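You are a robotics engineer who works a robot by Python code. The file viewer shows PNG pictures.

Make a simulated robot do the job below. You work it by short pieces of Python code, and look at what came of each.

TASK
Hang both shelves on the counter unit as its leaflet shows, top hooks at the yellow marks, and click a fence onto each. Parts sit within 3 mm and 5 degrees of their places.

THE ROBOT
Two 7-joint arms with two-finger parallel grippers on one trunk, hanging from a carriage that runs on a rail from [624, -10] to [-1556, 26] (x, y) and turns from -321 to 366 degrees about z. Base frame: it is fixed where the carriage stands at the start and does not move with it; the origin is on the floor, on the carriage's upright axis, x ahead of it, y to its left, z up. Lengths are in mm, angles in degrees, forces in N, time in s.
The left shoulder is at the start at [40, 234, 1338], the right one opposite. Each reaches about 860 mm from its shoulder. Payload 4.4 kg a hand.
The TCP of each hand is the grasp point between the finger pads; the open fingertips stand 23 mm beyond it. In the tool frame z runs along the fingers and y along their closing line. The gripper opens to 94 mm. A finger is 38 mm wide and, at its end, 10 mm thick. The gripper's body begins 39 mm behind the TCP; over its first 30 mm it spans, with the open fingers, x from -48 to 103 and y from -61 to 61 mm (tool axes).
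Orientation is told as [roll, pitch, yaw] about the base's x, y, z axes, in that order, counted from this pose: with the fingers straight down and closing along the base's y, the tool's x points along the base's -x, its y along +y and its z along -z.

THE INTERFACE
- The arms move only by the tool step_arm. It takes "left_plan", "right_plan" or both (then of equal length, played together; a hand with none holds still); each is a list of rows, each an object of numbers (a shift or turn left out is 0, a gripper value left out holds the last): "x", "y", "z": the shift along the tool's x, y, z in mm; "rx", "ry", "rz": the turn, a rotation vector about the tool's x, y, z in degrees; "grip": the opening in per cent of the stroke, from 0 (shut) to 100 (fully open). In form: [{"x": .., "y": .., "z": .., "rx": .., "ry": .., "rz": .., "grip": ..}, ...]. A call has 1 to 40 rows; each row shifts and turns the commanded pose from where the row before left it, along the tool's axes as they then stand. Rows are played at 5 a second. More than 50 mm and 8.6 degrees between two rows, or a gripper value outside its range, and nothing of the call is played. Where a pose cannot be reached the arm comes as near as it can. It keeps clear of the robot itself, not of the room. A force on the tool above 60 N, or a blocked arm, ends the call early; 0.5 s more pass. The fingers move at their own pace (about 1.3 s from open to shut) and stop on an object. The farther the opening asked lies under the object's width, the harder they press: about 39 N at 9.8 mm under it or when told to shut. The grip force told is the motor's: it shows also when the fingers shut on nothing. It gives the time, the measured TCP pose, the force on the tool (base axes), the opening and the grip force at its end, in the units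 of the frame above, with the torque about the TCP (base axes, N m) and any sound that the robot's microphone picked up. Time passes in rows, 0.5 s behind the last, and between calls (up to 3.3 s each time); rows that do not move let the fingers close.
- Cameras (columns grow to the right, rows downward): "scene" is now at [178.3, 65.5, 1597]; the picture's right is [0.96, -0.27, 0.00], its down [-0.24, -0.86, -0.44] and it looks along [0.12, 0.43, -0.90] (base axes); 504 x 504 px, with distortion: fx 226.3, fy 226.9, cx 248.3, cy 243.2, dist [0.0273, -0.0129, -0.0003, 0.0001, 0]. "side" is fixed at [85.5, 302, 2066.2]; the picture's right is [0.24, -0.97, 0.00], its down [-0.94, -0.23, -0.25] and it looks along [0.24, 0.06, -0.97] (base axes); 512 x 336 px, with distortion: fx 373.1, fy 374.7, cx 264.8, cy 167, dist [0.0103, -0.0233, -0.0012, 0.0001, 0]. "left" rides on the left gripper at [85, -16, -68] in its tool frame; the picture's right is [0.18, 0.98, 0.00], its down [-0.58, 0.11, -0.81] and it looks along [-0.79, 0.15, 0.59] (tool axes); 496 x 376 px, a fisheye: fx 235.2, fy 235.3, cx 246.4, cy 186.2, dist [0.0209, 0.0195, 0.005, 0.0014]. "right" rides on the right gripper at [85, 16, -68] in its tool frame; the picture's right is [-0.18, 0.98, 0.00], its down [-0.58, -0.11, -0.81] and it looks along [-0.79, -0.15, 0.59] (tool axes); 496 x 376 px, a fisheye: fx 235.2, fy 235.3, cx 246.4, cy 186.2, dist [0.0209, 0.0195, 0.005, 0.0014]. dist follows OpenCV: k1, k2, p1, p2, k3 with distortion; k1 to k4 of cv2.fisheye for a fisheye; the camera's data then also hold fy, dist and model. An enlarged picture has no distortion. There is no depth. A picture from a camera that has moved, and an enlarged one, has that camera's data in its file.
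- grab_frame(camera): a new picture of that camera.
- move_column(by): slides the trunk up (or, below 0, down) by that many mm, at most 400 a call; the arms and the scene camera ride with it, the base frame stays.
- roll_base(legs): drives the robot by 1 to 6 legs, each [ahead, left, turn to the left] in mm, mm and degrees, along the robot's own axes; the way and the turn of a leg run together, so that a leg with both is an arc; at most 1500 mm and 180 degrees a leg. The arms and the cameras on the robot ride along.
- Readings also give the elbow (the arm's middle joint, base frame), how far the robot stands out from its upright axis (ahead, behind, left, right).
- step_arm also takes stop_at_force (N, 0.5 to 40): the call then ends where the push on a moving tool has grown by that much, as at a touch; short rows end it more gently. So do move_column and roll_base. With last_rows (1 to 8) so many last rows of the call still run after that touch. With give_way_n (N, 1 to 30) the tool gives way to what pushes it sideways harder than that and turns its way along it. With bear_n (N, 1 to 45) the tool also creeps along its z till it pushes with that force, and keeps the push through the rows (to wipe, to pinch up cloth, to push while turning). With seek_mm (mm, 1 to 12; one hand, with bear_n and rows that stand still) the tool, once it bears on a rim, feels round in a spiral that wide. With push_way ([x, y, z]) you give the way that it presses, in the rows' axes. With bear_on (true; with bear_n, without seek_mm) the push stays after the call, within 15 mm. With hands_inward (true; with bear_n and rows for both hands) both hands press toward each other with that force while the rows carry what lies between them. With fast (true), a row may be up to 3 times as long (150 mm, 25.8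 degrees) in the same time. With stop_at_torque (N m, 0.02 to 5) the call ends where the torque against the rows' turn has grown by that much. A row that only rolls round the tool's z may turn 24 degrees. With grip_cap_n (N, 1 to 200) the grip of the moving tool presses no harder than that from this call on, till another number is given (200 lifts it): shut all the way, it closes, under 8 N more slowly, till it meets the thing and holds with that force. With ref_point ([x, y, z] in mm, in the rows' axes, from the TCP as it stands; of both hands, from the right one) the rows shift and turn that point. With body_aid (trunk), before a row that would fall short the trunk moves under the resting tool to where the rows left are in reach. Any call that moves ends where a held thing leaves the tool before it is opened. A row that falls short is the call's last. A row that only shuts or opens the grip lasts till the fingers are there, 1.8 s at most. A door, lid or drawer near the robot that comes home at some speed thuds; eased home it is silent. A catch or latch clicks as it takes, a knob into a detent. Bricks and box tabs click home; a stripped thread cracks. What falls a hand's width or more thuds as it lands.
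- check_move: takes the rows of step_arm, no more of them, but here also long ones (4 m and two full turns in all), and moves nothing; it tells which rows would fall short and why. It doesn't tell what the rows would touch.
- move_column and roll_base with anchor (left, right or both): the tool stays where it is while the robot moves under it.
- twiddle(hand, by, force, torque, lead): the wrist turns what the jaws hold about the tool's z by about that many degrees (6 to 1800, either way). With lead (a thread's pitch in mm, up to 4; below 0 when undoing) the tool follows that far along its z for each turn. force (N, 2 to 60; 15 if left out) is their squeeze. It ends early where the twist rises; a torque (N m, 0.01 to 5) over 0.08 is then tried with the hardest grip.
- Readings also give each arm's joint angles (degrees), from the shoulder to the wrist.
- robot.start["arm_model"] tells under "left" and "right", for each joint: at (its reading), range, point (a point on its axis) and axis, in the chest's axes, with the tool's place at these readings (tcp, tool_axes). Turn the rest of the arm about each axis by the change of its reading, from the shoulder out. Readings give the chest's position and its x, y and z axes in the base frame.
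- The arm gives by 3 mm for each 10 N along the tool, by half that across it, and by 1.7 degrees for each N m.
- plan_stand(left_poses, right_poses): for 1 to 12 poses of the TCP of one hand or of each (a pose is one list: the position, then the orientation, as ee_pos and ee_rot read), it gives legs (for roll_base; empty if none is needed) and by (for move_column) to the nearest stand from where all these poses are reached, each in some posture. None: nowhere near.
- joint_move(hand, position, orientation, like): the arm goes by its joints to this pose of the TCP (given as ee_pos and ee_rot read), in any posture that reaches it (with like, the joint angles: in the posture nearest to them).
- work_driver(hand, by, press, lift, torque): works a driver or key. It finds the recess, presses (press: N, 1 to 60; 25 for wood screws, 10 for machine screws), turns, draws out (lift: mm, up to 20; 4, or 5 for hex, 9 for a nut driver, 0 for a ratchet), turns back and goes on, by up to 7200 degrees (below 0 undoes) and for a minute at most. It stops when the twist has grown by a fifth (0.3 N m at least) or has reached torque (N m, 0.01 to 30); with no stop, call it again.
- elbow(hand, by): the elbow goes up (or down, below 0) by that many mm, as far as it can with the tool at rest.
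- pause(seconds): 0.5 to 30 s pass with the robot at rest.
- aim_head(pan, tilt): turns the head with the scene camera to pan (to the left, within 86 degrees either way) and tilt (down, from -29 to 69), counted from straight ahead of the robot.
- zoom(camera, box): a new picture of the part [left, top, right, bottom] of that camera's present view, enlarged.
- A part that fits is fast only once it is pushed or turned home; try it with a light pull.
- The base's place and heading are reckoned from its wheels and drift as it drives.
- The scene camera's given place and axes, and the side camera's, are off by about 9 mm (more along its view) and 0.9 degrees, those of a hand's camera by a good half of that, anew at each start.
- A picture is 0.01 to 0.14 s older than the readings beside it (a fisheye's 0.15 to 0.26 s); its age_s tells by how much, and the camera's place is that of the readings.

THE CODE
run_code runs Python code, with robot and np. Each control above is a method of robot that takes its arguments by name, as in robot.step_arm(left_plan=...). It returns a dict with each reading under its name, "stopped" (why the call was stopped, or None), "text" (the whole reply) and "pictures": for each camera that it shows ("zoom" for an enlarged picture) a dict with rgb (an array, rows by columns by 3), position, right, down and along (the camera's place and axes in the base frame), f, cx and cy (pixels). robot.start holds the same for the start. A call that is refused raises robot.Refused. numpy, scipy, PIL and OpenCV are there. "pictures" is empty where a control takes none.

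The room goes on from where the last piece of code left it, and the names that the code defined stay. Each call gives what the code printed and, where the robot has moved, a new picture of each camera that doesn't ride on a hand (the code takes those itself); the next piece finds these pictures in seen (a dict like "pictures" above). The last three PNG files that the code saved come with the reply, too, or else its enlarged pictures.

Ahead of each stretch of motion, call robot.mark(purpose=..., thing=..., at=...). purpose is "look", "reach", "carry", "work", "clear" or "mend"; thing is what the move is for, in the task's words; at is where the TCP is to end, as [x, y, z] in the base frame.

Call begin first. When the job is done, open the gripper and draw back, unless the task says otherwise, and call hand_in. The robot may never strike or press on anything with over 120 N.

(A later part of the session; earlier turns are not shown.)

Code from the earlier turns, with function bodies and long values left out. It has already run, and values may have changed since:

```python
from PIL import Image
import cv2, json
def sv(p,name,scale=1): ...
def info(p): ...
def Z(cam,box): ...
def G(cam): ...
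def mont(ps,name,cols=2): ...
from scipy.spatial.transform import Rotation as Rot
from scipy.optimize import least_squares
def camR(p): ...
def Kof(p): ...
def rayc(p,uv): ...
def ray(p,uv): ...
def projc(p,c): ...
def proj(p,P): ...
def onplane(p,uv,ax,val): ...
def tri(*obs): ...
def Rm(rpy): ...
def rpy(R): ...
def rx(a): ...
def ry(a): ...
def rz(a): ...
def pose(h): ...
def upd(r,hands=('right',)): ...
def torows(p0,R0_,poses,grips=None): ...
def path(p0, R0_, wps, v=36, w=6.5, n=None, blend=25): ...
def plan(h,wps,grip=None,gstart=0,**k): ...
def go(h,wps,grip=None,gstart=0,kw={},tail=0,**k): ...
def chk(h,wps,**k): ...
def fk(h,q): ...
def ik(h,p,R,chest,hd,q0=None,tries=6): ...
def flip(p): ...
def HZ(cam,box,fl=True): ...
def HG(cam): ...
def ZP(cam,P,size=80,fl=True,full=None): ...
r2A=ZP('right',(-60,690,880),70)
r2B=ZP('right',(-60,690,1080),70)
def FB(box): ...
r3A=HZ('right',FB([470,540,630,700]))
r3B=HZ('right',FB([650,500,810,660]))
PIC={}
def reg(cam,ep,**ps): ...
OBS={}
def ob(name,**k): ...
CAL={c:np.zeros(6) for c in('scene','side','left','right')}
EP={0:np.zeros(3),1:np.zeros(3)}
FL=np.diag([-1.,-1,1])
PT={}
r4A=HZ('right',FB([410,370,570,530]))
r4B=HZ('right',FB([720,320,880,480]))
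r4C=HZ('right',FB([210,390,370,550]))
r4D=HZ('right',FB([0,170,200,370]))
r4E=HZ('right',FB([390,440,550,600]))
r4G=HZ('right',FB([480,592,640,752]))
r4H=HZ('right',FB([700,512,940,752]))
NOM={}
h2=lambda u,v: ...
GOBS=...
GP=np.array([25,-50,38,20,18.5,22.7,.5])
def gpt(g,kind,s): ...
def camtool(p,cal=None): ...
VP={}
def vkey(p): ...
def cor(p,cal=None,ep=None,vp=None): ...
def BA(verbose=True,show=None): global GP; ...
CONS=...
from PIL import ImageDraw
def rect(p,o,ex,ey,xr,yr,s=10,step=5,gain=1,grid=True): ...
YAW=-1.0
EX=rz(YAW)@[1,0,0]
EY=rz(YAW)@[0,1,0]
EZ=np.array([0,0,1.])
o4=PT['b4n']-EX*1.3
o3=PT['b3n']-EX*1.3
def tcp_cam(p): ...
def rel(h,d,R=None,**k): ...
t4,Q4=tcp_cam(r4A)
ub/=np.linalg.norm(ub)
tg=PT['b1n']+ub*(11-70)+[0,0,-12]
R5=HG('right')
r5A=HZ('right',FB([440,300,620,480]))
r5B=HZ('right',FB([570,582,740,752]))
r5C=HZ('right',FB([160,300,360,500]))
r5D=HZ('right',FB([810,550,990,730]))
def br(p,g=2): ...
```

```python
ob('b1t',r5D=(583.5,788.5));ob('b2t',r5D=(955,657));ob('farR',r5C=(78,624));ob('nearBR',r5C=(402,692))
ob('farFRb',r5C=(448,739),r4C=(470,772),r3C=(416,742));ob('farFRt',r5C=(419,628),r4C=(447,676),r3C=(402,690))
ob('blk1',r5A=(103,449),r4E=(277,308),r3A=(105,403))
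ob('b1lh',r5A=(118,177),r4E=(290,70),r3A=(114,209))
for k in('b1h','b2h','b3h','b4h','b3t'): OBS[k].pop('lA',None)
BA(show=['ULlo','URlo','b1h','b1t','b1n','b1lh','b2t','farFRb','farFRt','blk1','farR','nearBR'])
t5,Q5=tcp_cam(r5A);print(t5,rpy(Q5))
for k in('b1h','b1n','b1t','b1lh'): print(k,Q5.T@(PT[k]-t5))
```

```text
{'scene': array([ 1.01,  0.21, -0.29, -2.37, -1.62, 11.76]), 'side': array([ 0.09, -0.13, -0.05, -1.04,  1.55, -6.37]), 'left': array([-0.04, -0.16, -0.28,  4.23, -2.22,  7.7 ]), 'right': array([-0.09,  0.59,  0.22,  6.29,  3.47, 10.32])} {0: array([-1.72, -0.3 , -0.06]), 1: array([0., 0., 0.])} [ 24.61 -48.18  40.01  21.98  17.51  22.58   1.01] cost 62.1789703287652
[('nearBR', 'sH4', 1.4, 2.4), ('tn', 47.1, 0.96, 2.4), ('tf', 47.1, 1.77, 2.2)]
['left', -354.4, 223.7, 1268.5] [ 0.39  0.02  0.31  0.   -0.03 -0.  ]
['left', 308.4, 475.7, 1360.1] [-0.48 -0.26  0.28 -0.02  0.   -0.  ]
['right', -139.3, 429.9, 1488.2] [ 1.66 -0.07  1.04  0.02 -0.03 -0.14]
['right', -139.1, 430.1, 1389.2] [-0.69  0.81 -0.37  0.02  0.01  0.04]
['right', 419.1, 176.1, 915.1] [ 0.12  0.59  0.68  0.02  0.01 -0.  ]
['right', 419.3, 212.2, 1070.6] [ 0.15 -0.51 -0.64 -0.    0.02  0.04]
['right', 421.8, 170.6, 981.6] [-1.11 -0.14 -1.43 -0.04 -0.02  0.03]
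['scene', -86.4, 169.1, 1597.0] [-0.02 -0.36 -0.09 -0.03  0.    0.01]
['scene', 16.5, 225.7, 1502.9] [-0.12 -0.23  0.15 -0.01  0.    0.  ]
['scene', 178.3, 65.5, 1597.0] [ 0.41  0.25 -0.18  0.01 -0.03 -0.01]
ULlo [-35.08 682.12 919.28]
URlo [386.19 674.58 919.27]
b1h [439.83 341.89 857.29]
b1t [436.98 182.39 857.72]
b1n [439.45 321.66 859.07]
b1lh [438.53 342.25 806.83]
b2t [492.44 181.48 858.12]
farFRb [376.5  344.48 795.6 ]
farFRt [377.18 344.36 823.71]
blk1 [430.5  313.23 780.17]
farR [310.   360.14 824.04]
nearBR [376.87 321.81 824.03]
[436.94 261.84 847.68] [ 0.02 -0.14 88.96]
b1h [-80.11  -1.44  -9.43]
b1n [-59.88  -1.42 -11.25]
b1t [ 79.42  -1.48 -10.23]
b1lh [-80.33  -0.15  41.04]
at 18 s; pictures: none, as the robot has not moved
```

```python
def T(**k): 
    return tri(*[(cor(PIC[n]),(u%PIC[n]['rgb'].shape[1],v%PIC[n]['rgb'].shape[0])) for n,(u,v) in k.items()])
print('leaflet TL',T(s3A=(318,209),r2C=(876,669),lU1=(175,908),d1V=(229,436)))
print('leaflet BL',T(s3B=(917,452),lF=(897,89),d1V=(441,582),r1C=(225,683)))
print('U top',T(lU2=(820,828),d1V=(133,409),r1D=(822,647)))
robot.mark(purpose='carry',thing='first bracket to the right upright, lower mark',at=[385,604.6,909])
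r=upd(robot.step_arm(right_plan=[{'y':-0.7,'grip':14},{'grip':0}]))
r6B=HZ('right',FB([570,582,740,752]));r6D=HZ('right',FB([810,550,990,730]));R6=HG('right')
reg('right',1,r6B=r6B,r6D=r6D)
mont([br(r6B),br(r6D),br(flip(R6),1.3)],'a.png')
```

```text
leaflet TL (array([ 429.3 ,  671.87, 1043.75]), array([0.57, 0.64, 1.  , 0.35]))
leaflet BL (array([422.07, 520.04, 785.58]), array([1.72, 0.47, 0.4 , 1.88]))
U top (array([ 371.74,  673.94, 1222.38]), array([1.38, 0.9 , 0.82]))
stopped: None t 19.6
right pos [438.1, 264.2, 847.3] rot [0.0, 0.0, 88.9] F [-0.7, 0.5, -0.1] T [0.04, 0.01, 0.04] gap 2.5 39.2 
   q [75.5, 97.5, -125.9, 127.4, -124.7, 50.9, -130.1] elbow [604.2, 85.5, 1229.4]
  > right joints allow a turn about the tool's z of: [300.0, -40.0]
at 20 s; pictures: scene, side, a.png
```

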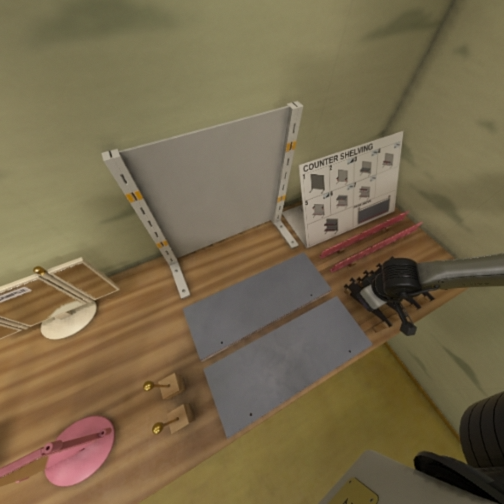

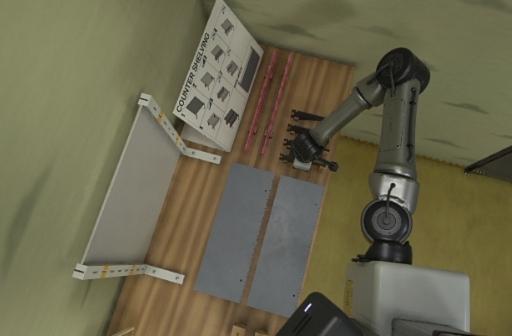

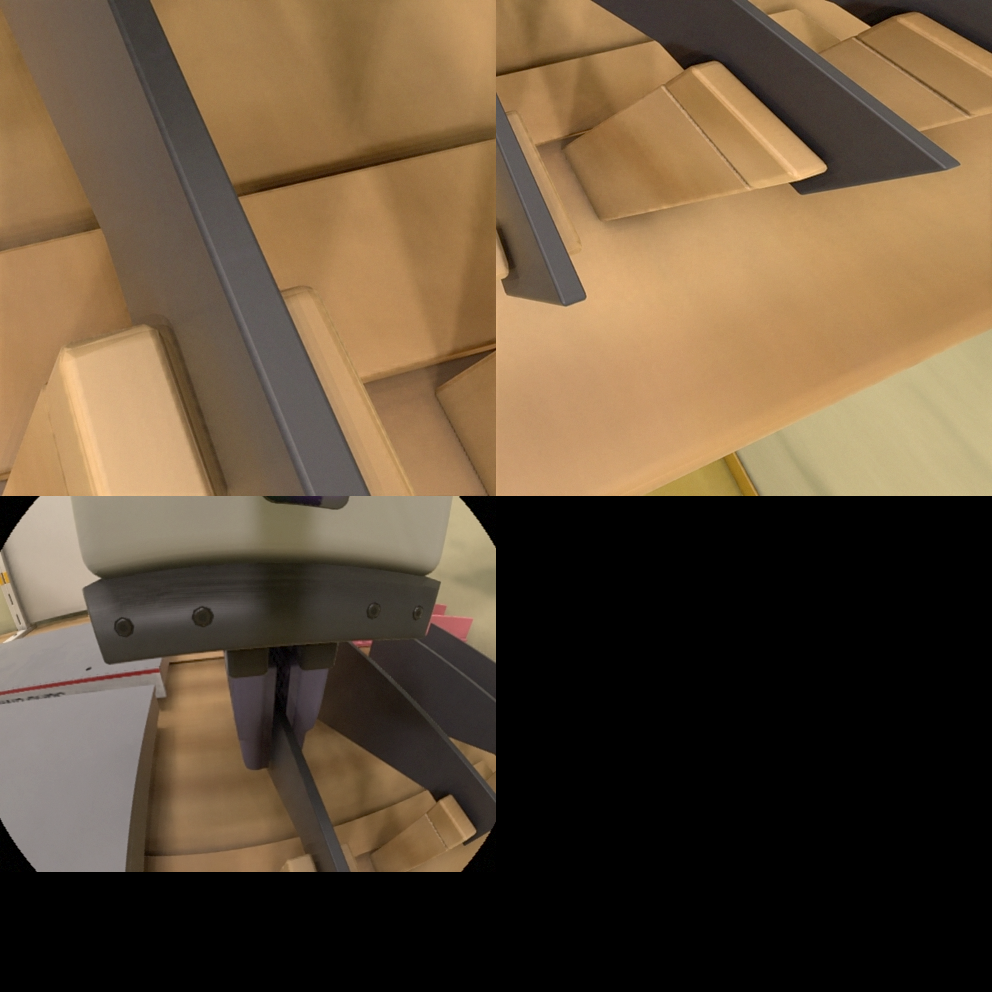

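```python
def intool(p,uv,ax,val):
    t,Rc=camtool(p);h,w=p['rgb'].shape[:2];d=Rc@rayc(p,(uv[0]%w,uv[1]%h))[0];return t+d*(val-t[ax])/d[ax]
print(camtool(r6D)[0])
print('tip top',intool(r6D,(574.5,303),1,0),intool(r6D,(564,305),1,1.5),intool(r6D,(585,301),1,-1.5),'tip bottom',intool(r6D,(506,293),1,1.5))
print('edge',intool(r6B,(133,0),1,0),intool(r6B,(338,495),1,0))
print('before',intool(r5D,(583.5,788.5),1,-1.45),intool(r5B,(642,0),1,-1.45),intool(r5B,(860,495),1,-1.45),intool(r5A,(197,15),1,-1.45))
robot.mark(purpose='carry',thing='first bracket to the left upright, lower mark',at=[-36,612,909])
p,R=pose('right')
Rv=Rm([0,0,88.97])
pre=PT['ULlo']+EY*(-70.7-10-22)+[0,0,13-11.2]
wps=[(p+[0,0,85],Rv),((230,430,950),Rv),(pre+[0,-25,14],Rv),(pre,Rv)]
chk('right',wps,blend=35)
```

```text
[ 73.95  20.47 -64.99]
tip top [ 79.79   0.   -10.39] [ 79.59   1.5  -11.35] [79.97 -1.5  -9.55] tip bottom [79.49  1.5  10.26]
edge [ 47.55   0.   -11.58] [ 71.34   0.   -10.65]
before [ 79.42  -1.45 -10.27] [ 47.03  -1.45 -10.17] [71.52 -1.45 -9.98] [-30.63  -1.45 -10.57]
every row is in reach
at 20 s; pictures: scene, side
```

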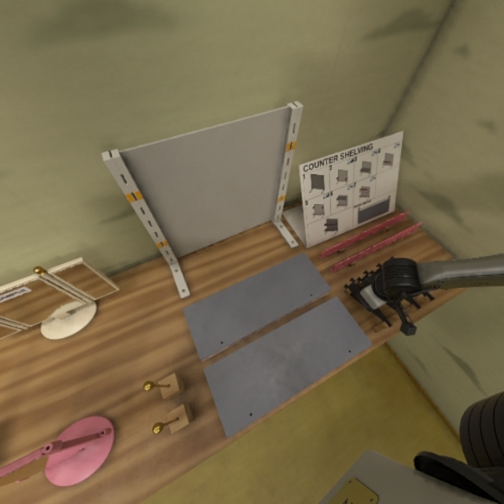

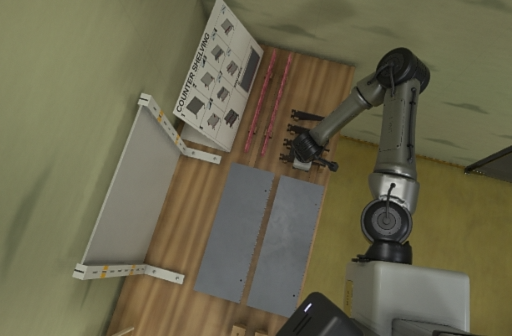

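```python
look=pre+[26,-4,22]
r=go('right',[(p+[0,0,90],Rv),((250,420,950),Rv),(look,Rv)],blend=40)
R7=HG('right');sv(flip(R7),'a.png',2)
```

```text
stopped: None t 24.0
right pos [-9.0, 575.3, 941.9] rot [-0.1, 0.2, 89.0] F [-0.8, -0.7, -1.6] T [-0.03, -0.02, 0.02] gap 2.6 38.8 
   q [80.8, 19.1, -97.9, 80.2, -96.8, 77.9, -109.6] elbow [273.3, 436.4, 1175.4]
  > right joints allow a turn about the tool's z of: [280.0, -60.0]
at 24 s; pictures: scene, side, a.png
```

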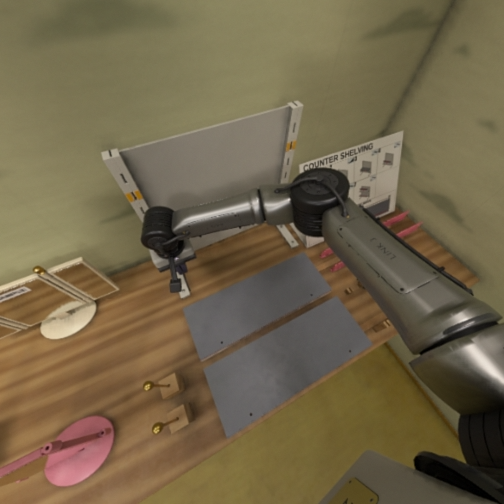

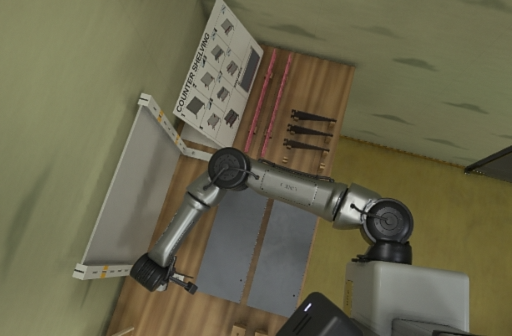

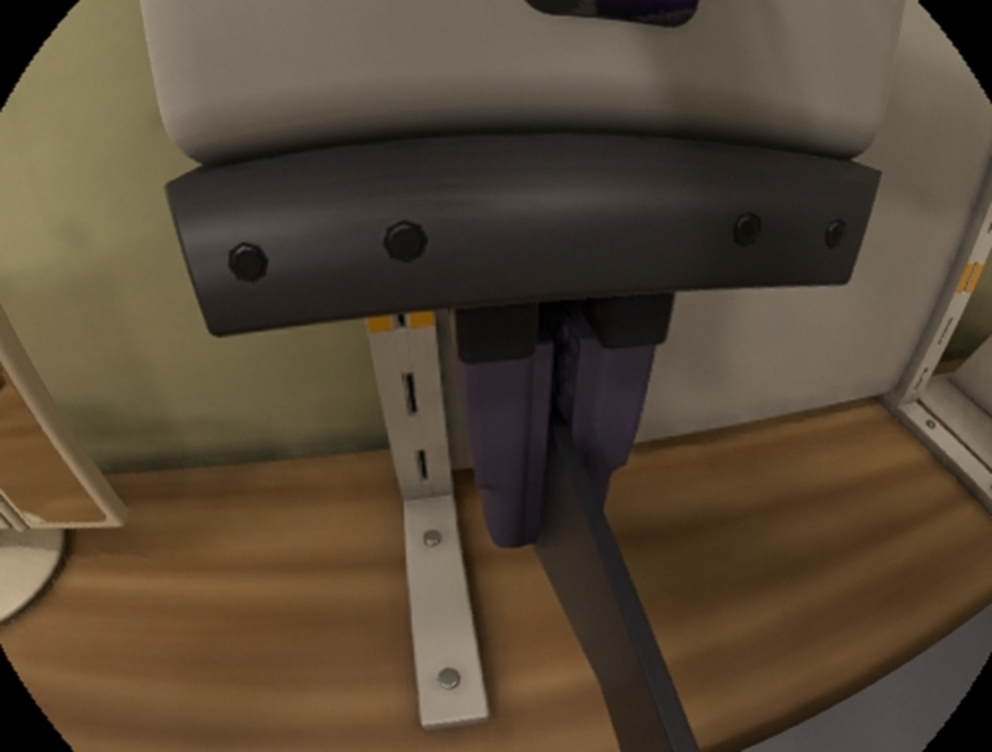

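```python
r7A=HZ('right',FB([330,300,490,460]));r7B=HZ('right',FB([350,420,510,580]));r7C=HZ('right',FB([370,590,530,750]));r7D=HZ('right',FB([810,550,990,730]));r7E=HZ('right',FB([852,250,992,450]))
reg('right',1,r7A=r7A,r7B=r7B,r7C=r7C,r7D=r7D,r7E=r7E)
from scipy.ndimage import map_coordinates, gaussian_filter
def pj(p,P):
    c=(np.array(P,float).reshape(-1,3)-p['position'])@camR(p);return np.c_[p['f']*c[:,0]/c[:,2]+p['cx'],p['f']*c[:,1]/c[:,2]+p['cy']]
def overlay(p,segs,pts=(),g=1.3):
    I=Image.fromarray(br(p,g));d=ImageDraw.Draw(I,'RGBA')
    for a,b in segs:
        P=np.linspace(a,b,12);c=(P-p['position'])@camR(p);P=P[c[:,2]>5]
        if len(P)>1: d.line([tuple(q) for q in pj(p,P)],fill=(0,255,255,150))
    for q in pts:
        u,v=pj(p,q)[0];d.ellipse([u-2,v-2,u+2,v+2],outline=(255,0,0))
    return np.array(I)
def upsegs():
    S=[((-15,0,-129),(-15,0,300)),((15,0,-129),(15,0,300)),((-15,0,-129),(15,0,-129))]
    for k in range(-2,6):
        z=50*k;S+=[((-2.9,0,z-13),(-2.9,0,z+13)),((2.9,0,z-13),(2.9,0,z+13)),((-2.9,0,z+13),(2.9,0,z+13)),((-2.9,0,z-13),(2.9,0,z-13))]
    for z in(0,200):
        for s in(-1,1): S+=[((4*s,0,z-13),(14.5*s,0,z-13)),((4*s,0,z+13),(14.5*s,0,z+13)),((4*s,0,z-13),(4*s,0,z+13))]
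    S+=[((-15,0,-129),(-15,-130,-129)),((15,0,-129),(15,-130,-129)),((-15,-130,-129),(15,-130,-129))]
    return np.array(S,float)
def W(o,P,R=None): return np.array(o)+np.array(P,float)@(rz(YAW) if R is None else R).T
mont([overlay(cor(p),W(PT['ULlo'],upsegs()),[PT['ULs1'],PT['ULs2']]) for p in (r7A,r7B,r7C)]+[br(r7D)],'a.png')
mont([r7A,r7B,r7C,r7E],'b.png')
```

```text
at 24 s; pictures: a.png, b.png
```

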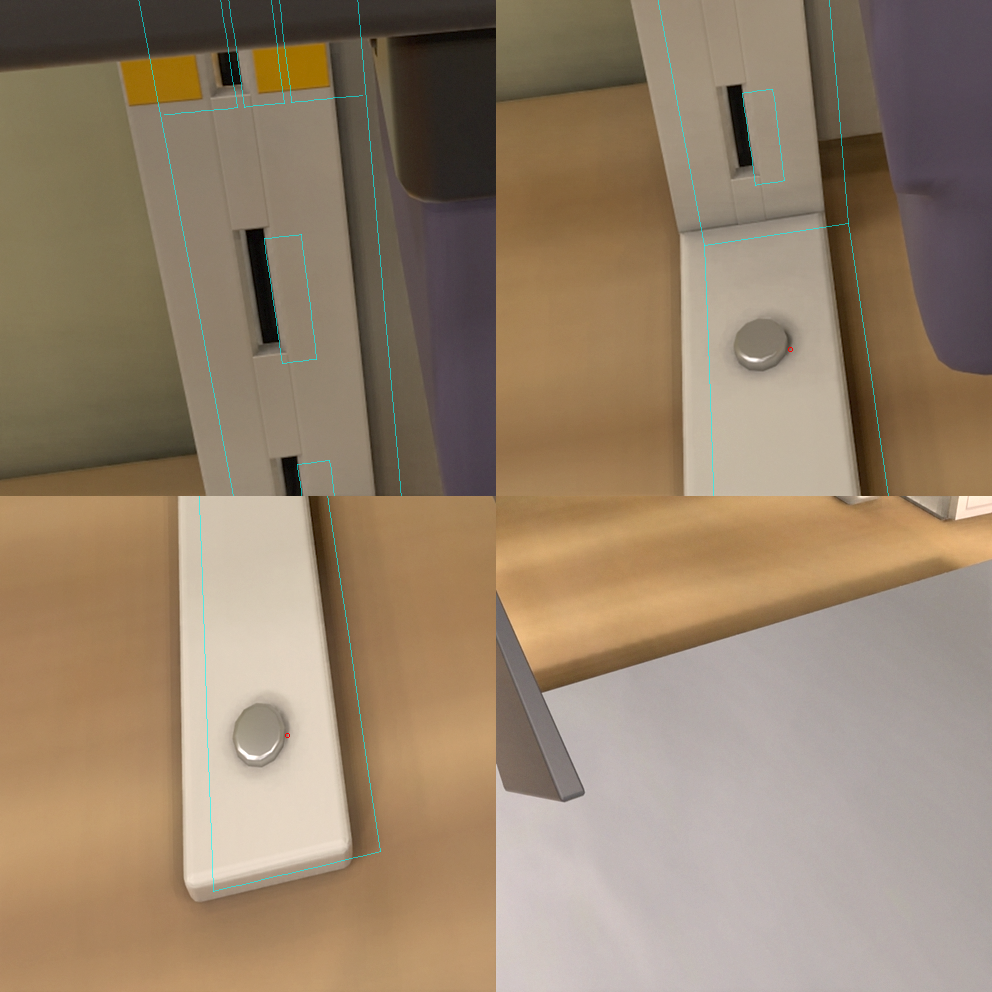

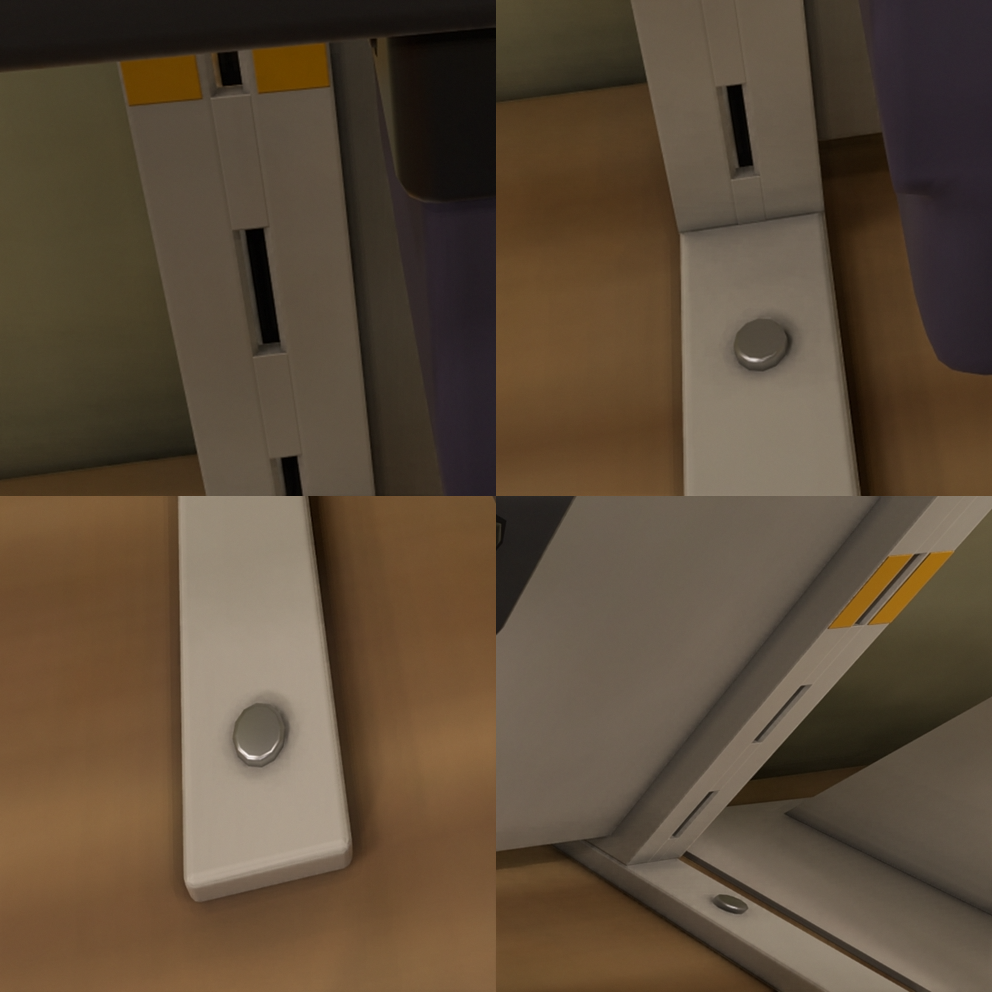

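```python
def toolcam(p):
    t,R=camtool(p);q=dict(p);q.update(position=t,right=R[:,0],down=R[:,1],along=R[:,2]);return q
def pnp(obs,o0,R0_=None,rs=.25,verbose=True):
    # obs: (pic,uv,model point); result in the tool frame, and as a base-frame offset from the TCP
    tp,tR=obs[0][0]['tool'];R0_=rz(YAW) if R0_ is None else R0_
    cs=[toolcam(p) for p,_,_ in obs];uv=np.array([(u%496,v%496) for _,(u,v),_ in obs]);M=np.array([m for _,_,m in obs],float)
    def f(x):
        R=Rot.from_rotvec(np.radians(x[3:])).as_matrix()@R0_;P=(x[:3]+M@R.T)@tR
        return np.r_[np.concatenate([pj(c,q)[0] for c,q in zip(cs,P)])-uv.ravel(),x[3:]/rs]
    s=least_squares(f,np.r_[np.array(o0)-tp,0,0,0],loss='soft_l1',f_scale=2)
    cov=np.linalg.inv(s.jac.T@s.jac)
    if verbose: print('offset from TCP',s.x[:3],'+-',np.sqrt(np.diag(cov))[:3],'rot',s.x[3:],'abs',tp+s.x[:3],'\n res',s.fun[:-3].round(0).astype(int).tolist())
    return s.x[:3],Rot.from_rotvec(np.radians(s.x[3:])).as_matrix()@R0_
sw=2.7
o7=[(r7A,(129,106),(-14.5,0,-13)),(r7A,(203,98),(-4,0,-13)),(r7A,(258,94),(4,0,-13)),(r7A,(332,86),(14.5,0,-13)),
(r7A,(233,230),(-sw,0,-37)),(r7A,(269,227),(sw,0,-37)),(r7A,(253,356),(-sw,0,-63)),(r7A,(286,353),(sw,0,-63)),(r7A,(271,458),(-sw,0,-87)),(r7A,(302,455),(sw,0,-87)),
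(r7B,(717,87),(-sw,0,-87)),(r7B,(747,84),(sw,0,-87)),(r7B,(731,179),(-sw,0,-113)),(r7B,(759,175),(sw,0,-113)),
(r7B,(762,341),(0,-30,-126)),(r7C,(259,732),(0,-110,-126))]
d7,Ru=pnp(o7,PT['ULlo'])
d7b,Rub=pnp(o7+[(r7E,(891,589),(420,0,0)),(r7E,(783,713),(420,0,-50)),(r7E,(695,814),(420,0,-100)),(r7E,(731,902),(420,-30,-126))],PT['ULlo'])
print(tcp_cam(r7A)[0],rpy(tcp_cam(r7A)[1]))
```

```text
offset from TCP [-30.02 108.14 -24.04] +- [0.08 0.41 0.22] rot [ 0.08 -0.12  0.04] abs [-39.02 683.44 917.86] 
 res [1, 0, 0, 1, 0, -1, -2, 1, 1, 1, -1, 0, 1, 0, 1, -1, 0, 0, -1, -1, 0, 0, -1, -1, 1, 0, 0, 0, -1, 3, 0, 0]
offset from TCP [-30.11 107.9  -23.9 ] +- [0.06 0.31 0.19] rot [ 0.15 -0.23 -0.06] abs [-39.11 683.2  918.  ] 
 res [0, 0, 0, 1, 0, -1, -3, 0, 1, 1, -1, 0, 1, 0, 1, -1, 0, 0, 0, -1, 0, 0, -1, -1, 2, 0, 1, 0, 0, 3, 0, 1, 0, 0, 0, 0, 0, 0, 0, 1]
[ -9.83 574.34 944.74] [ 0.03  0.03 88.92]
at 24 s; pictures: none, as the robot has not moved
```

```python
d=(d7+d7b)/2-EY*86.3+[0,0,1.8];print(d)
r=rel('right',d,n=4)
R8=HG('right')
r8A=HZ('right',FB([390,300,550,460]));r8B=HZ('right',FB([410,420,570,580]));r8C=HZ('right',FB([440,590,600,750]));r8E=HZ('right',FB([852,210,992,410]))
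reg('right',1,r8A=r8A,r8B=r8B,r8C=r8C,r8E=r8E)
def toolsegs(p,off,segs,R=None):
    tp,tR=p['tool'];return W(off,segs,R)@tR
mont([overlay(toolcam(p),toolsegs(p,EY*86.3-[0,0,1.8],upsegs())) for p in (r8A,r8B,r8C)]+[r8E],'a.png')
mont([r8A,r8B,r8C,flip(R8)],'b.png')
```

```text
[-31.57  21.73 -22.17]
stopped: None t 25.2
right pos [-41.1, 598.4, 919.7] rot [-0.1, 0.1, 89.0] F [-0.1, 0.4, -1.6] T [-0.03, 0.01, 0.0] gap 2.6 39.3 
   q [78.7, 11.9, -97.8, 68.2, -96.7, 76.5, -114.3] elbow [229.6, 434.7, 1159.3]
  > right joints allow a turn about the tool's z of: [290.0, -50.0]
at 25 s; pictures: scene, side, a.png, b.png
```

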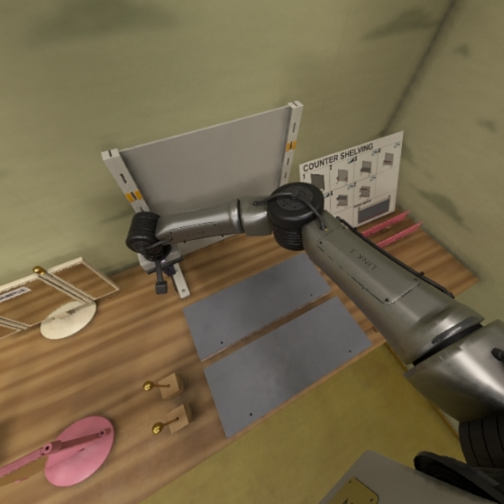

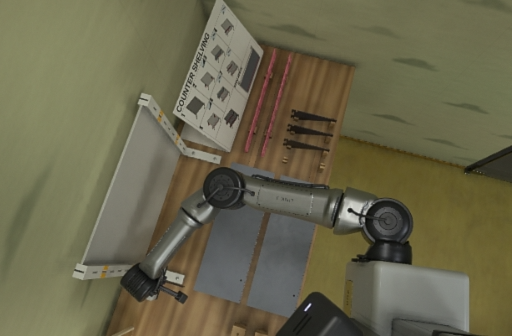

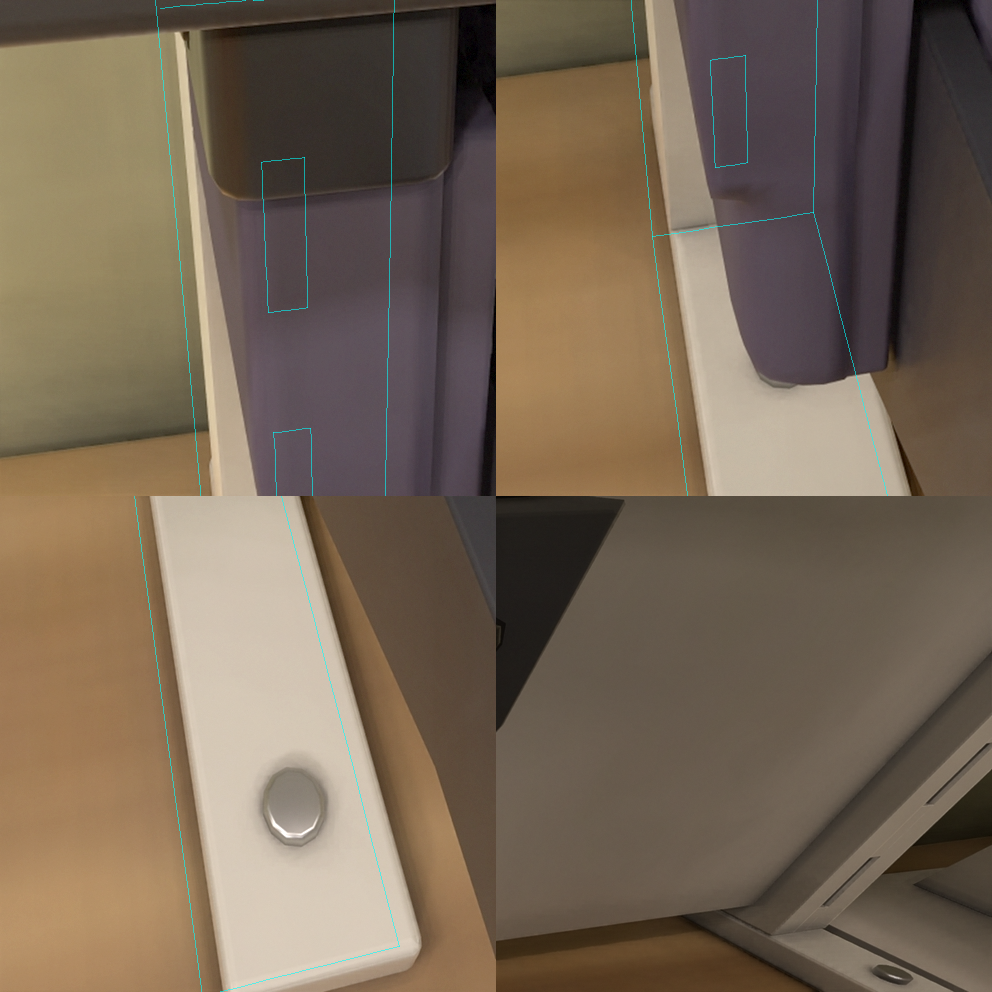

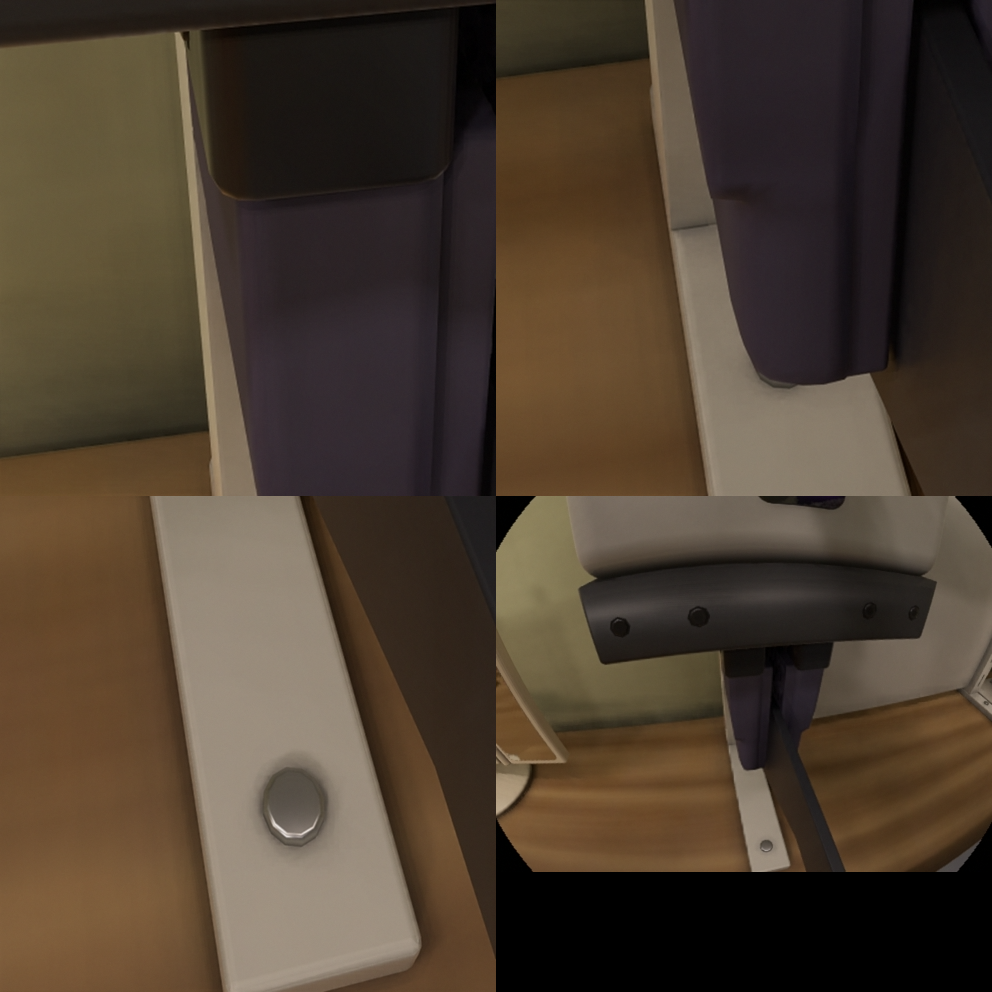

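```python
old=r8C
r8A=HZ('right',FB([390,300,550,460]));r8B=HZ('right',FB([410,420,570,580]));r8C=HZ('right',FB([440,590,600,750]));r8E=HZ('right',FB([852,210,992,410]))
reg('right',1,r8A=r8A,r8B=r8B,r8C=r8C,r8E=r8E)
print(old['position'],r8C['position'],old['age_s'],r8C['age_s'],np.abs(old['rgb'].astype(float)-r8C['rgb']).mean())
mont([r8A,r8B,r8C,r8E],'b.png')
mont([overlay(toolcam(p),toolsegs(p,d7b,upsegs(),Rub),[toolsegs(p,d7b,(0,y,-126),Rub) for y in(-30,-110)]) for p in (r7A,r7B,r7C)],'a.png')
```

```text
[-58.9 512.5 988.7] [-58.9 512.5 988.7] 0.228 0.228 1.1473251062261534
at 25 s; pictures: b.png, a.png
```

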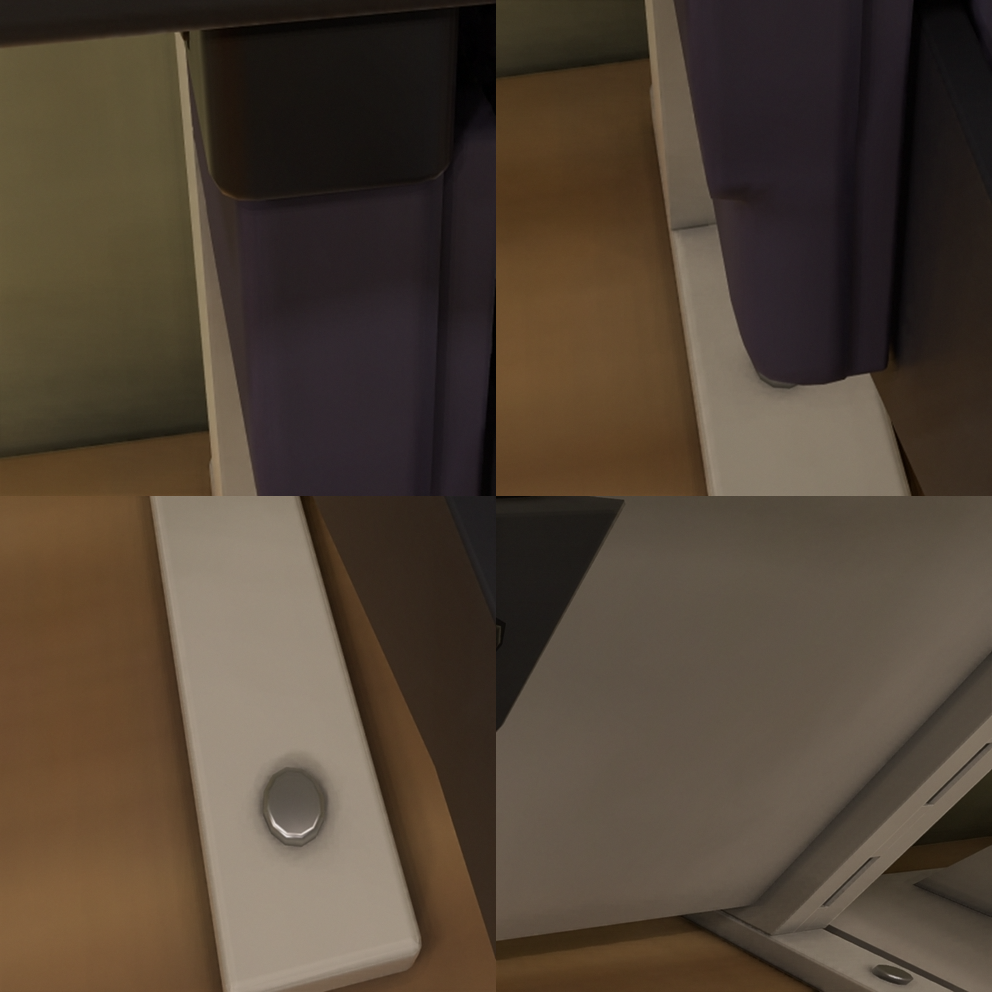

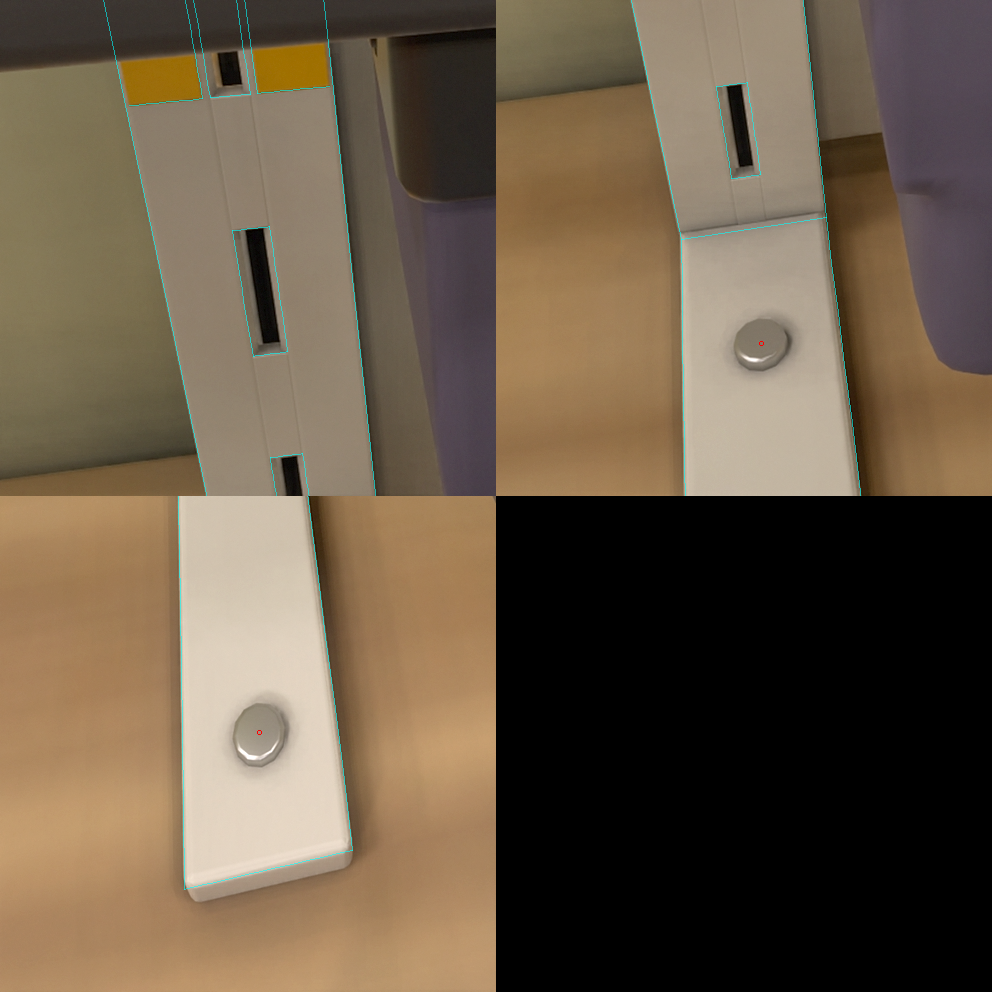

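```python
r=upd(robot.pause(seconds=0.5))
old=r8C
r8A=HZ('right',FB([390,300,550,460]));r8B=HZ('right',FB([410,420,570,580]));r8C=HZ('right',FB([440,590,600,750]));r8E=HZ('right',FB([852,210,992,410]))
reg('right',1,r8A=r8A,r8B=r8B,r8C=r8C,r8E=r8E)
print(old['position'],r8C['position'],old['age_s'],r8C['age_s'],np.abs(old['rgb'].astype(float)-r8C['rgb']).mean())
mont([overlay(toolcam(p),toolsegs(p,EY*86.3-[0,0,1.8],upsegs()),[toolsegs(p,EY*86.3-[0,0,1.8],(0,-110,-126))]) for p in (r8A,r8B,r8C)]+[r8E],'a.png')
```

```text
stopped: None t 25.7
right pos [-41.0, 598.3, 919.8] rot [-0.1, 0.1, 89.0] F [-0.7, 0.4, -2.2] T [-0.04, 0.04, -0.02] gap 2.6 39.2 
   q [78.7, 12.0, -97.8, 68.2, -96.7, 76.5, -114.2] elbow [230.1, 435.3, 1163.6]
[-58.9 512.5 988.7] [-58.8 512.4 988.7] 0.228 0.235 7.537997528616025
at 26 s; pictures: scene, side, a.png
```

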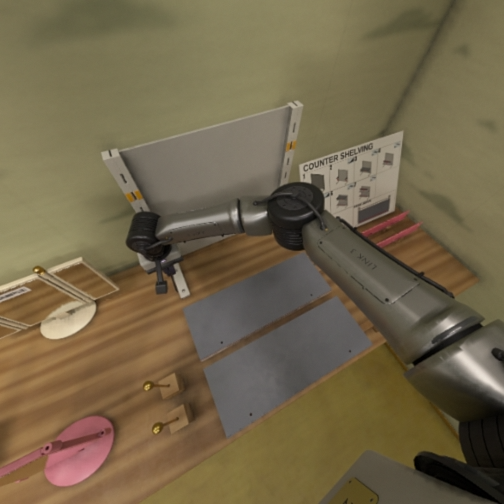

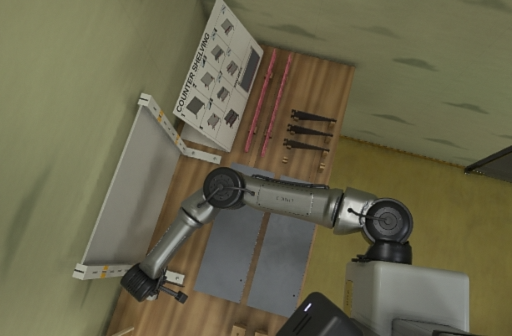

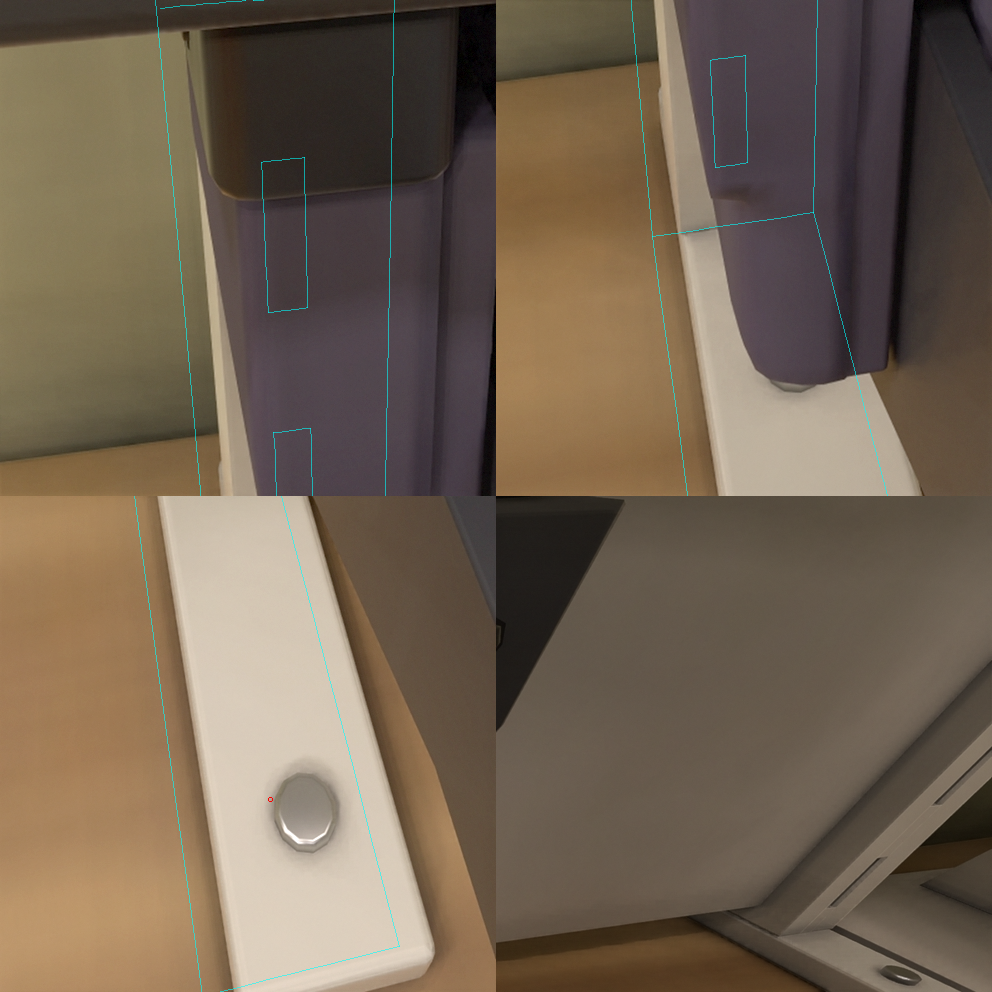

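```python
import inspect
LAG={}
def setlag(p,d,m,s):
    d=np.array(d,float);LAG[vkey(p)]=(-d/np.linalg.norm(d),m,s)
setlag(r3A,(210,-140,-180),5,2);setlag(r4A,(0,-43,-88),4.5,2);setlag(r5A,(0,7,-65),3,1.5);setlag(r7A,(-260,155,-7),5,2)
def vres(k,v):
    t=v[:3].copy()
    if k in LAG:
        d,m,s=LAG[k];a=t@d;t=(t-a*d)+d*(a-m)*1./s
    return np.r_[t/1.0,v[3:]/.08]
def BA(verbose=True,show=None):
    global GP
    names=[n for n in OBS if len(OBS[n])>1];cams=list(CAL)
    for n in names: PT[n]=tri(*[(cor(PIC[k]),uv) for k,uv in OBS[n].items()])[0]
    used=sorted({k for n in names for k in OBS[n]});vks=sorted({vkey(PIC[k]) for k in used if PIC[k]['cam']!='side'})
    ol=[(i,used.index(k),n,k) for i,n in enumerate(names) for k in OBS[n]];oi=np.array([o[0] for o in ol]);ok=np.array([o[1] for o in ol])
    rc=np.array([rayc(PIC[k],OBS[n][k])[0] for _,_,n,k in ol]);ff=np.array([PIC[k]['f'] for _,_,n,k in ol]);grc=[rayc(p,uv)[0] for p,uv,_,_ in GOBS]
    Ru=[camR(PIC[k]) for k in used];Fu=np.array([FL if PIC[k].get('flipped') else np.eye(3) for k in used]);Rr=np.array(Ru)@Fu;Pu=np.array([PIC[k]['position'] for k in used])
    ci=np.array([cams.index(PIC[k]['cam']) for k in used]);e0=np.array([PIC[k]['ep']==0 for k in used]);vi=np.array([vks.index(vkey(PIC[k])) if PIC[k]['cam']!='side' else len(vks) for k in used])
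    nv=len(vks)
    def un(x):
        cal={c:x[6*i:6*i+6] for i,c in enumerate(cams)};return cal,x[24:27],x[27:34],x[34:34+6*nv].reshape(-1,6),x[34+6*nv:].reshape(-1,3)
    def f(x,det=False):
        cal,e,g,V,X=un(x);cc=x[:24].reshape(4,6)
        pos=Pu+np.einsum('nij,nj->ni',Rr,cc[ci,3:]);R=Rr@Rot.from_rotvec(np.radians(cc[:,:3])).as_matrix()[ci]@Fu
        Q=rz(e[2]);pos[e0]=pos[e0]@Q.T+[e[0],e[1],0];R[e0]=Q@R[e0]
        V2=np.r_[V,np.zeros((1,6))];pos=pos+V2[vi,:3];R=Rot.from_rotvec(np.radians(V2[:,3:])).as_matrix()[vi]@R
        c=np.einsum('nji,nj->ni',R[ok],X[oi]-pos[ok]);d=np.linalg.norm(c,axis=1)[:,None];er=(c/d-rc)*d;sg=np.hypot(.15+d*.0002,d/ff[:,None]*.8)
        res=list((er/sg).ravel());D=[(o[2],o[3],round(float(np.linalg.norm(a)),1),round(float(np.linalg.norm(a/b)),1)) for o,a,b in zip(ol,er,sg)] if det else []
        ct={c_:camtool(dict(cam=c_,flipped=True),cal) for c_ in('left','right')}
        for (p,uv,kind,s),r_ in zip(GOBS,grc):
            t,Rc=ct[p['cam']];c=Rc.T@(np.array(gpt(g,kind,s))-t);d=np.linalg.norm(c);er=(c/d-r_)*d;sg={'s':.08,'t':.4}[kind[0]]*(2 if kind=='tf' else 1);res+=list(er/sg)
            if det: D.append((kind,s,round(float(np.linalg.norm(er)),2),round(float(np.linalg.norm(er)/sg),1)))
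        for c in cams:
            s=1 if c in('scene','side') else .55;res+=list(cal[c][:3]/(.6*s))+list(cal[c][3:]/(np.array([7,7,14])*s))
        res+=list(e/[4,4,1])+list((g[4:]-[18.5,22.7,.5])/[.7,.5,.5])
        for k,v in zip(vks,V): res+=list(vres(k,v))
        P=dict(zip(names,X))
        for fn in CONS: res+=list(np.atleast_1d(fn(P)))
        return D if det else np.array(res)
    x0=np.r_[np.concatenate([CAL[c] for c in cams]),EP[0],GP,np.concatenate([VP.get(k,np.zeros(6)) for k in vks]),np.concatenate([PT[n] for n in names])]
    s=least_squares(f,x0,loss='soft_l1',f_scale=2,max_nfev=30,x_scale='jac')
    cal,e,GP,V,X=un(s.x);CAL.update(cal);EP[0]=e
    for k,v in zip(vks,V): VP[k]=v
    for n,P in zip(names,X): PT[n]=P
    if verbose:
        print(CAL,EP,GP,'cost',s.cost);print([d for d in f(s.x,True) if d[3]>2])
        for k in vks: print([k[0]]+[float(a) for a in k[1:]],VP[k])
        for n in (show or names): print(n,PT[n])
ob('ULs1',r7B=(762,341));ob('ULs2',r7C=(259,732),r8C=(307,809));ob('URlo',r7E=(891,589));ob('URs1',r7E=(731,902),r8E=(901,973))
ob('ULm1',r7A=(260.5,295),r2A=(832,277),r4D=(672,746),r3D=(684,676))
ob('ULbase',r7B=(680,232),r8B=(680,234),r2A=(779,366))
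ob('URm2',r7E=(695,814),r8E=(859,883),r2C=(645,821))
ob('b2t',r6D=(955,166));ob('b2tb',r5D=(804,685),r6D=(801,194),r4H=(626,713))
ob('post2',r5D=(605,713),r6D=(602,220),r4H=(560,727))
ob('post2b',r5D=(665,578),r6D=(662,86))
ob('post2c',r5D=(754,681),r6D=(751,188))
CONS.append(lambda P:np.r_[(P['ULlo']-P['ULm1']-[0,0,50])/.3,(P['URlo']-P['URm2']-[0,0,100])/.4,(np.linalg.norm(P['URlo']-P['ULlo'])-420)/.4,[(P[a][2]-P['b2t'][2])/.4 for a in('b1t','b3t','b4t','b1n','b3n','b4n')],(P['b1n'][2]-P['b1h'][2]-2)/.3])
BA(show=['ULlo','URlo','ULs1','ULs2','ULbase','b1h','b1t','b1n','b1lh','b2t','b2h','b3t','b3n','b4t','b4n','farFRb','farFRt','blk1','farR','nearBR'])
for p in (r5A,r6D):
    t,Q=tcp_cam(p);print('tcp',t,rpy(Q),p['tool'][0])
    for k in('b1h','b1n','b1t','b1lh'): print('  ',k,Q.T@(PT[k]-t))
t8,Q8=tcp_cam(r8A);print(t8,rpy(Q8),r8A['tool'][0],'slot in tool',Q8.T@(PT['ULlo']-t8))
print('tip top',intool(r6D,(574.5,303),1,0),'edge',intool(r6B,(133,0),1,0),intool(r6B,(338,495),1,0))
```

```text
{'scene': array([ 0.95,  0.15, -0.32, -1.84, -2.17, 12.43]), 'side': array([ 0.04, -0.14, -0.14, -1.17,  0.89, -4.52]), 'left': array([ 0.01, -0.16, -0.29,  4.2 , -2.22,  8.24]), 'right': array([ 0.01,  0.68,  0.19,  6.14,  3.47, 10.8 ])} {0: array([-1.93, -0.43, -0.  ]), 1: array([0., 0., 0.])} [ 24.5  -47.89  39.79  21.85  17.43  22.66   0.88] cost 71.65371793323617
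[('nearBR', 'sH4', 1.4, 2.5), ('tn', 47.1, 0.93, 2.3), ('tf', 47.1, 1.81, 2.3)]
['left', -354.4, 223.7, 1268.5] [ 0.74 -0.09  0.57 -0.   -0.06 -0.01]
['left', 308.4, 475.7, 1360.1] [-0.8  -0.61  0.48 -0.05 -0.    0.  ]
['right', -139.3, 429.9, 1488.2] [ 1.95 -0.15  1.32  0.03 -0.03 -0.23]
['right', -139.1, 430.1, 1389.2] [-0.25  0.62 -0.21  0.02  0.01  0.03]
['right', -58.8, 512.4, 988.7] [-0.13 -0.02  0.65  0.02 -0.01  0.04]
['right', -27.6, 489.4, 1013.1] [ 4.98 -1.89 -0.7  -0.03  0.01  0.03]
['right', 419.1, 176.1, 915.1] [-0.66  0.84  2.24  0.01  0.01  0.02]
['right', 419.3, 212.2, 1070.6] [-0.6  -0.07  0.23  0.01  0.03  0.04]
['right', 421.0, 177.8, 916.7] [-0.27 -0.24 -0.09  0.    0.   -0.  ]
['right', 421.8, 170.6, 981.6] [-1.96  0.37 -0.19 -0.06 -0.03  0.02]
['scene', -86.4, 169.1, 1597.0] [ 0.09 -0.44 -0.01 -0.03 -0.01  0.03]
['scene', 16.5, 225.7, 1502.9] [-0.31 -0.43  0.27 -0.    0.    0.01]
['scene', 178.3, 65.5, 1597.0] [ 0.66  0.58 -0.35  0.02 -0.04 -0.03]
ULlo [-35.24 681.14 919.71]
URlo [384.88 673.59 919.93]
ULs1 [-35.36 651.13 794.22]
ULs2 [-36.81 571.16 794.09]
ULbase [-50.06 682.   792.26]
b1h [438.87 342.26 858.1 ]
b1t [435.99 183.02 859.87]
b1n [438.49 321.98 860.04]
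b1lh [437.51 342.34 808.05]
b2t [491.21 182.25 859.92]
b2h [493.47 340.56 859.29]
b3t [546.03 181.46 859.94]
b3n [548.52 319.87 859.92]
b4t [600.82 180.42 859.91]
b4n [603.97 319.09 859.91]
farFRb [375.62 344.5  796.85]
farFRt [376.34 344.39 824.93]
blk1 [429.53 313.4  781.44]
farR [309.27 360.08 825.23]
nearBR [376.06 321.97 825.23]
tcp [436.13 262.09 849.22] [ 0.02 -0.12 88.98] [436.8 263.6 847.5]
   b1h [-80.23  -1.31  -8.71]
   b1n [-59.95  -1.29 -10.69]
   b1t [ 79.03  -1.25 -10.83]
   b1lh [-80.18   0.03  41.34]
tcp [438.34 262.54 848.26] [ 0.15  0.01 88.93] [438.1 264.2 847.3]
   b1h [-79.71   0.99  -9.85]
   b1n [-59.43   0.99 -11.79]
   b1t [ 79.55   0.9  -11.6 ]
   b1lh [-79.78   2.22  40.21]
[-41.15 597.35 921.03] [ 0.06  0.   88.89] [-41.  598.3 919.8] slot in tool [-83.89  -4.29   1.31]
tip top [ 79.43   0.   -10.6 ] edge [ 47.43   0.   -11.6 ] [ 71.06   0.   -10.81]
at 26 s; pictures: none, as the robot has not moved
```

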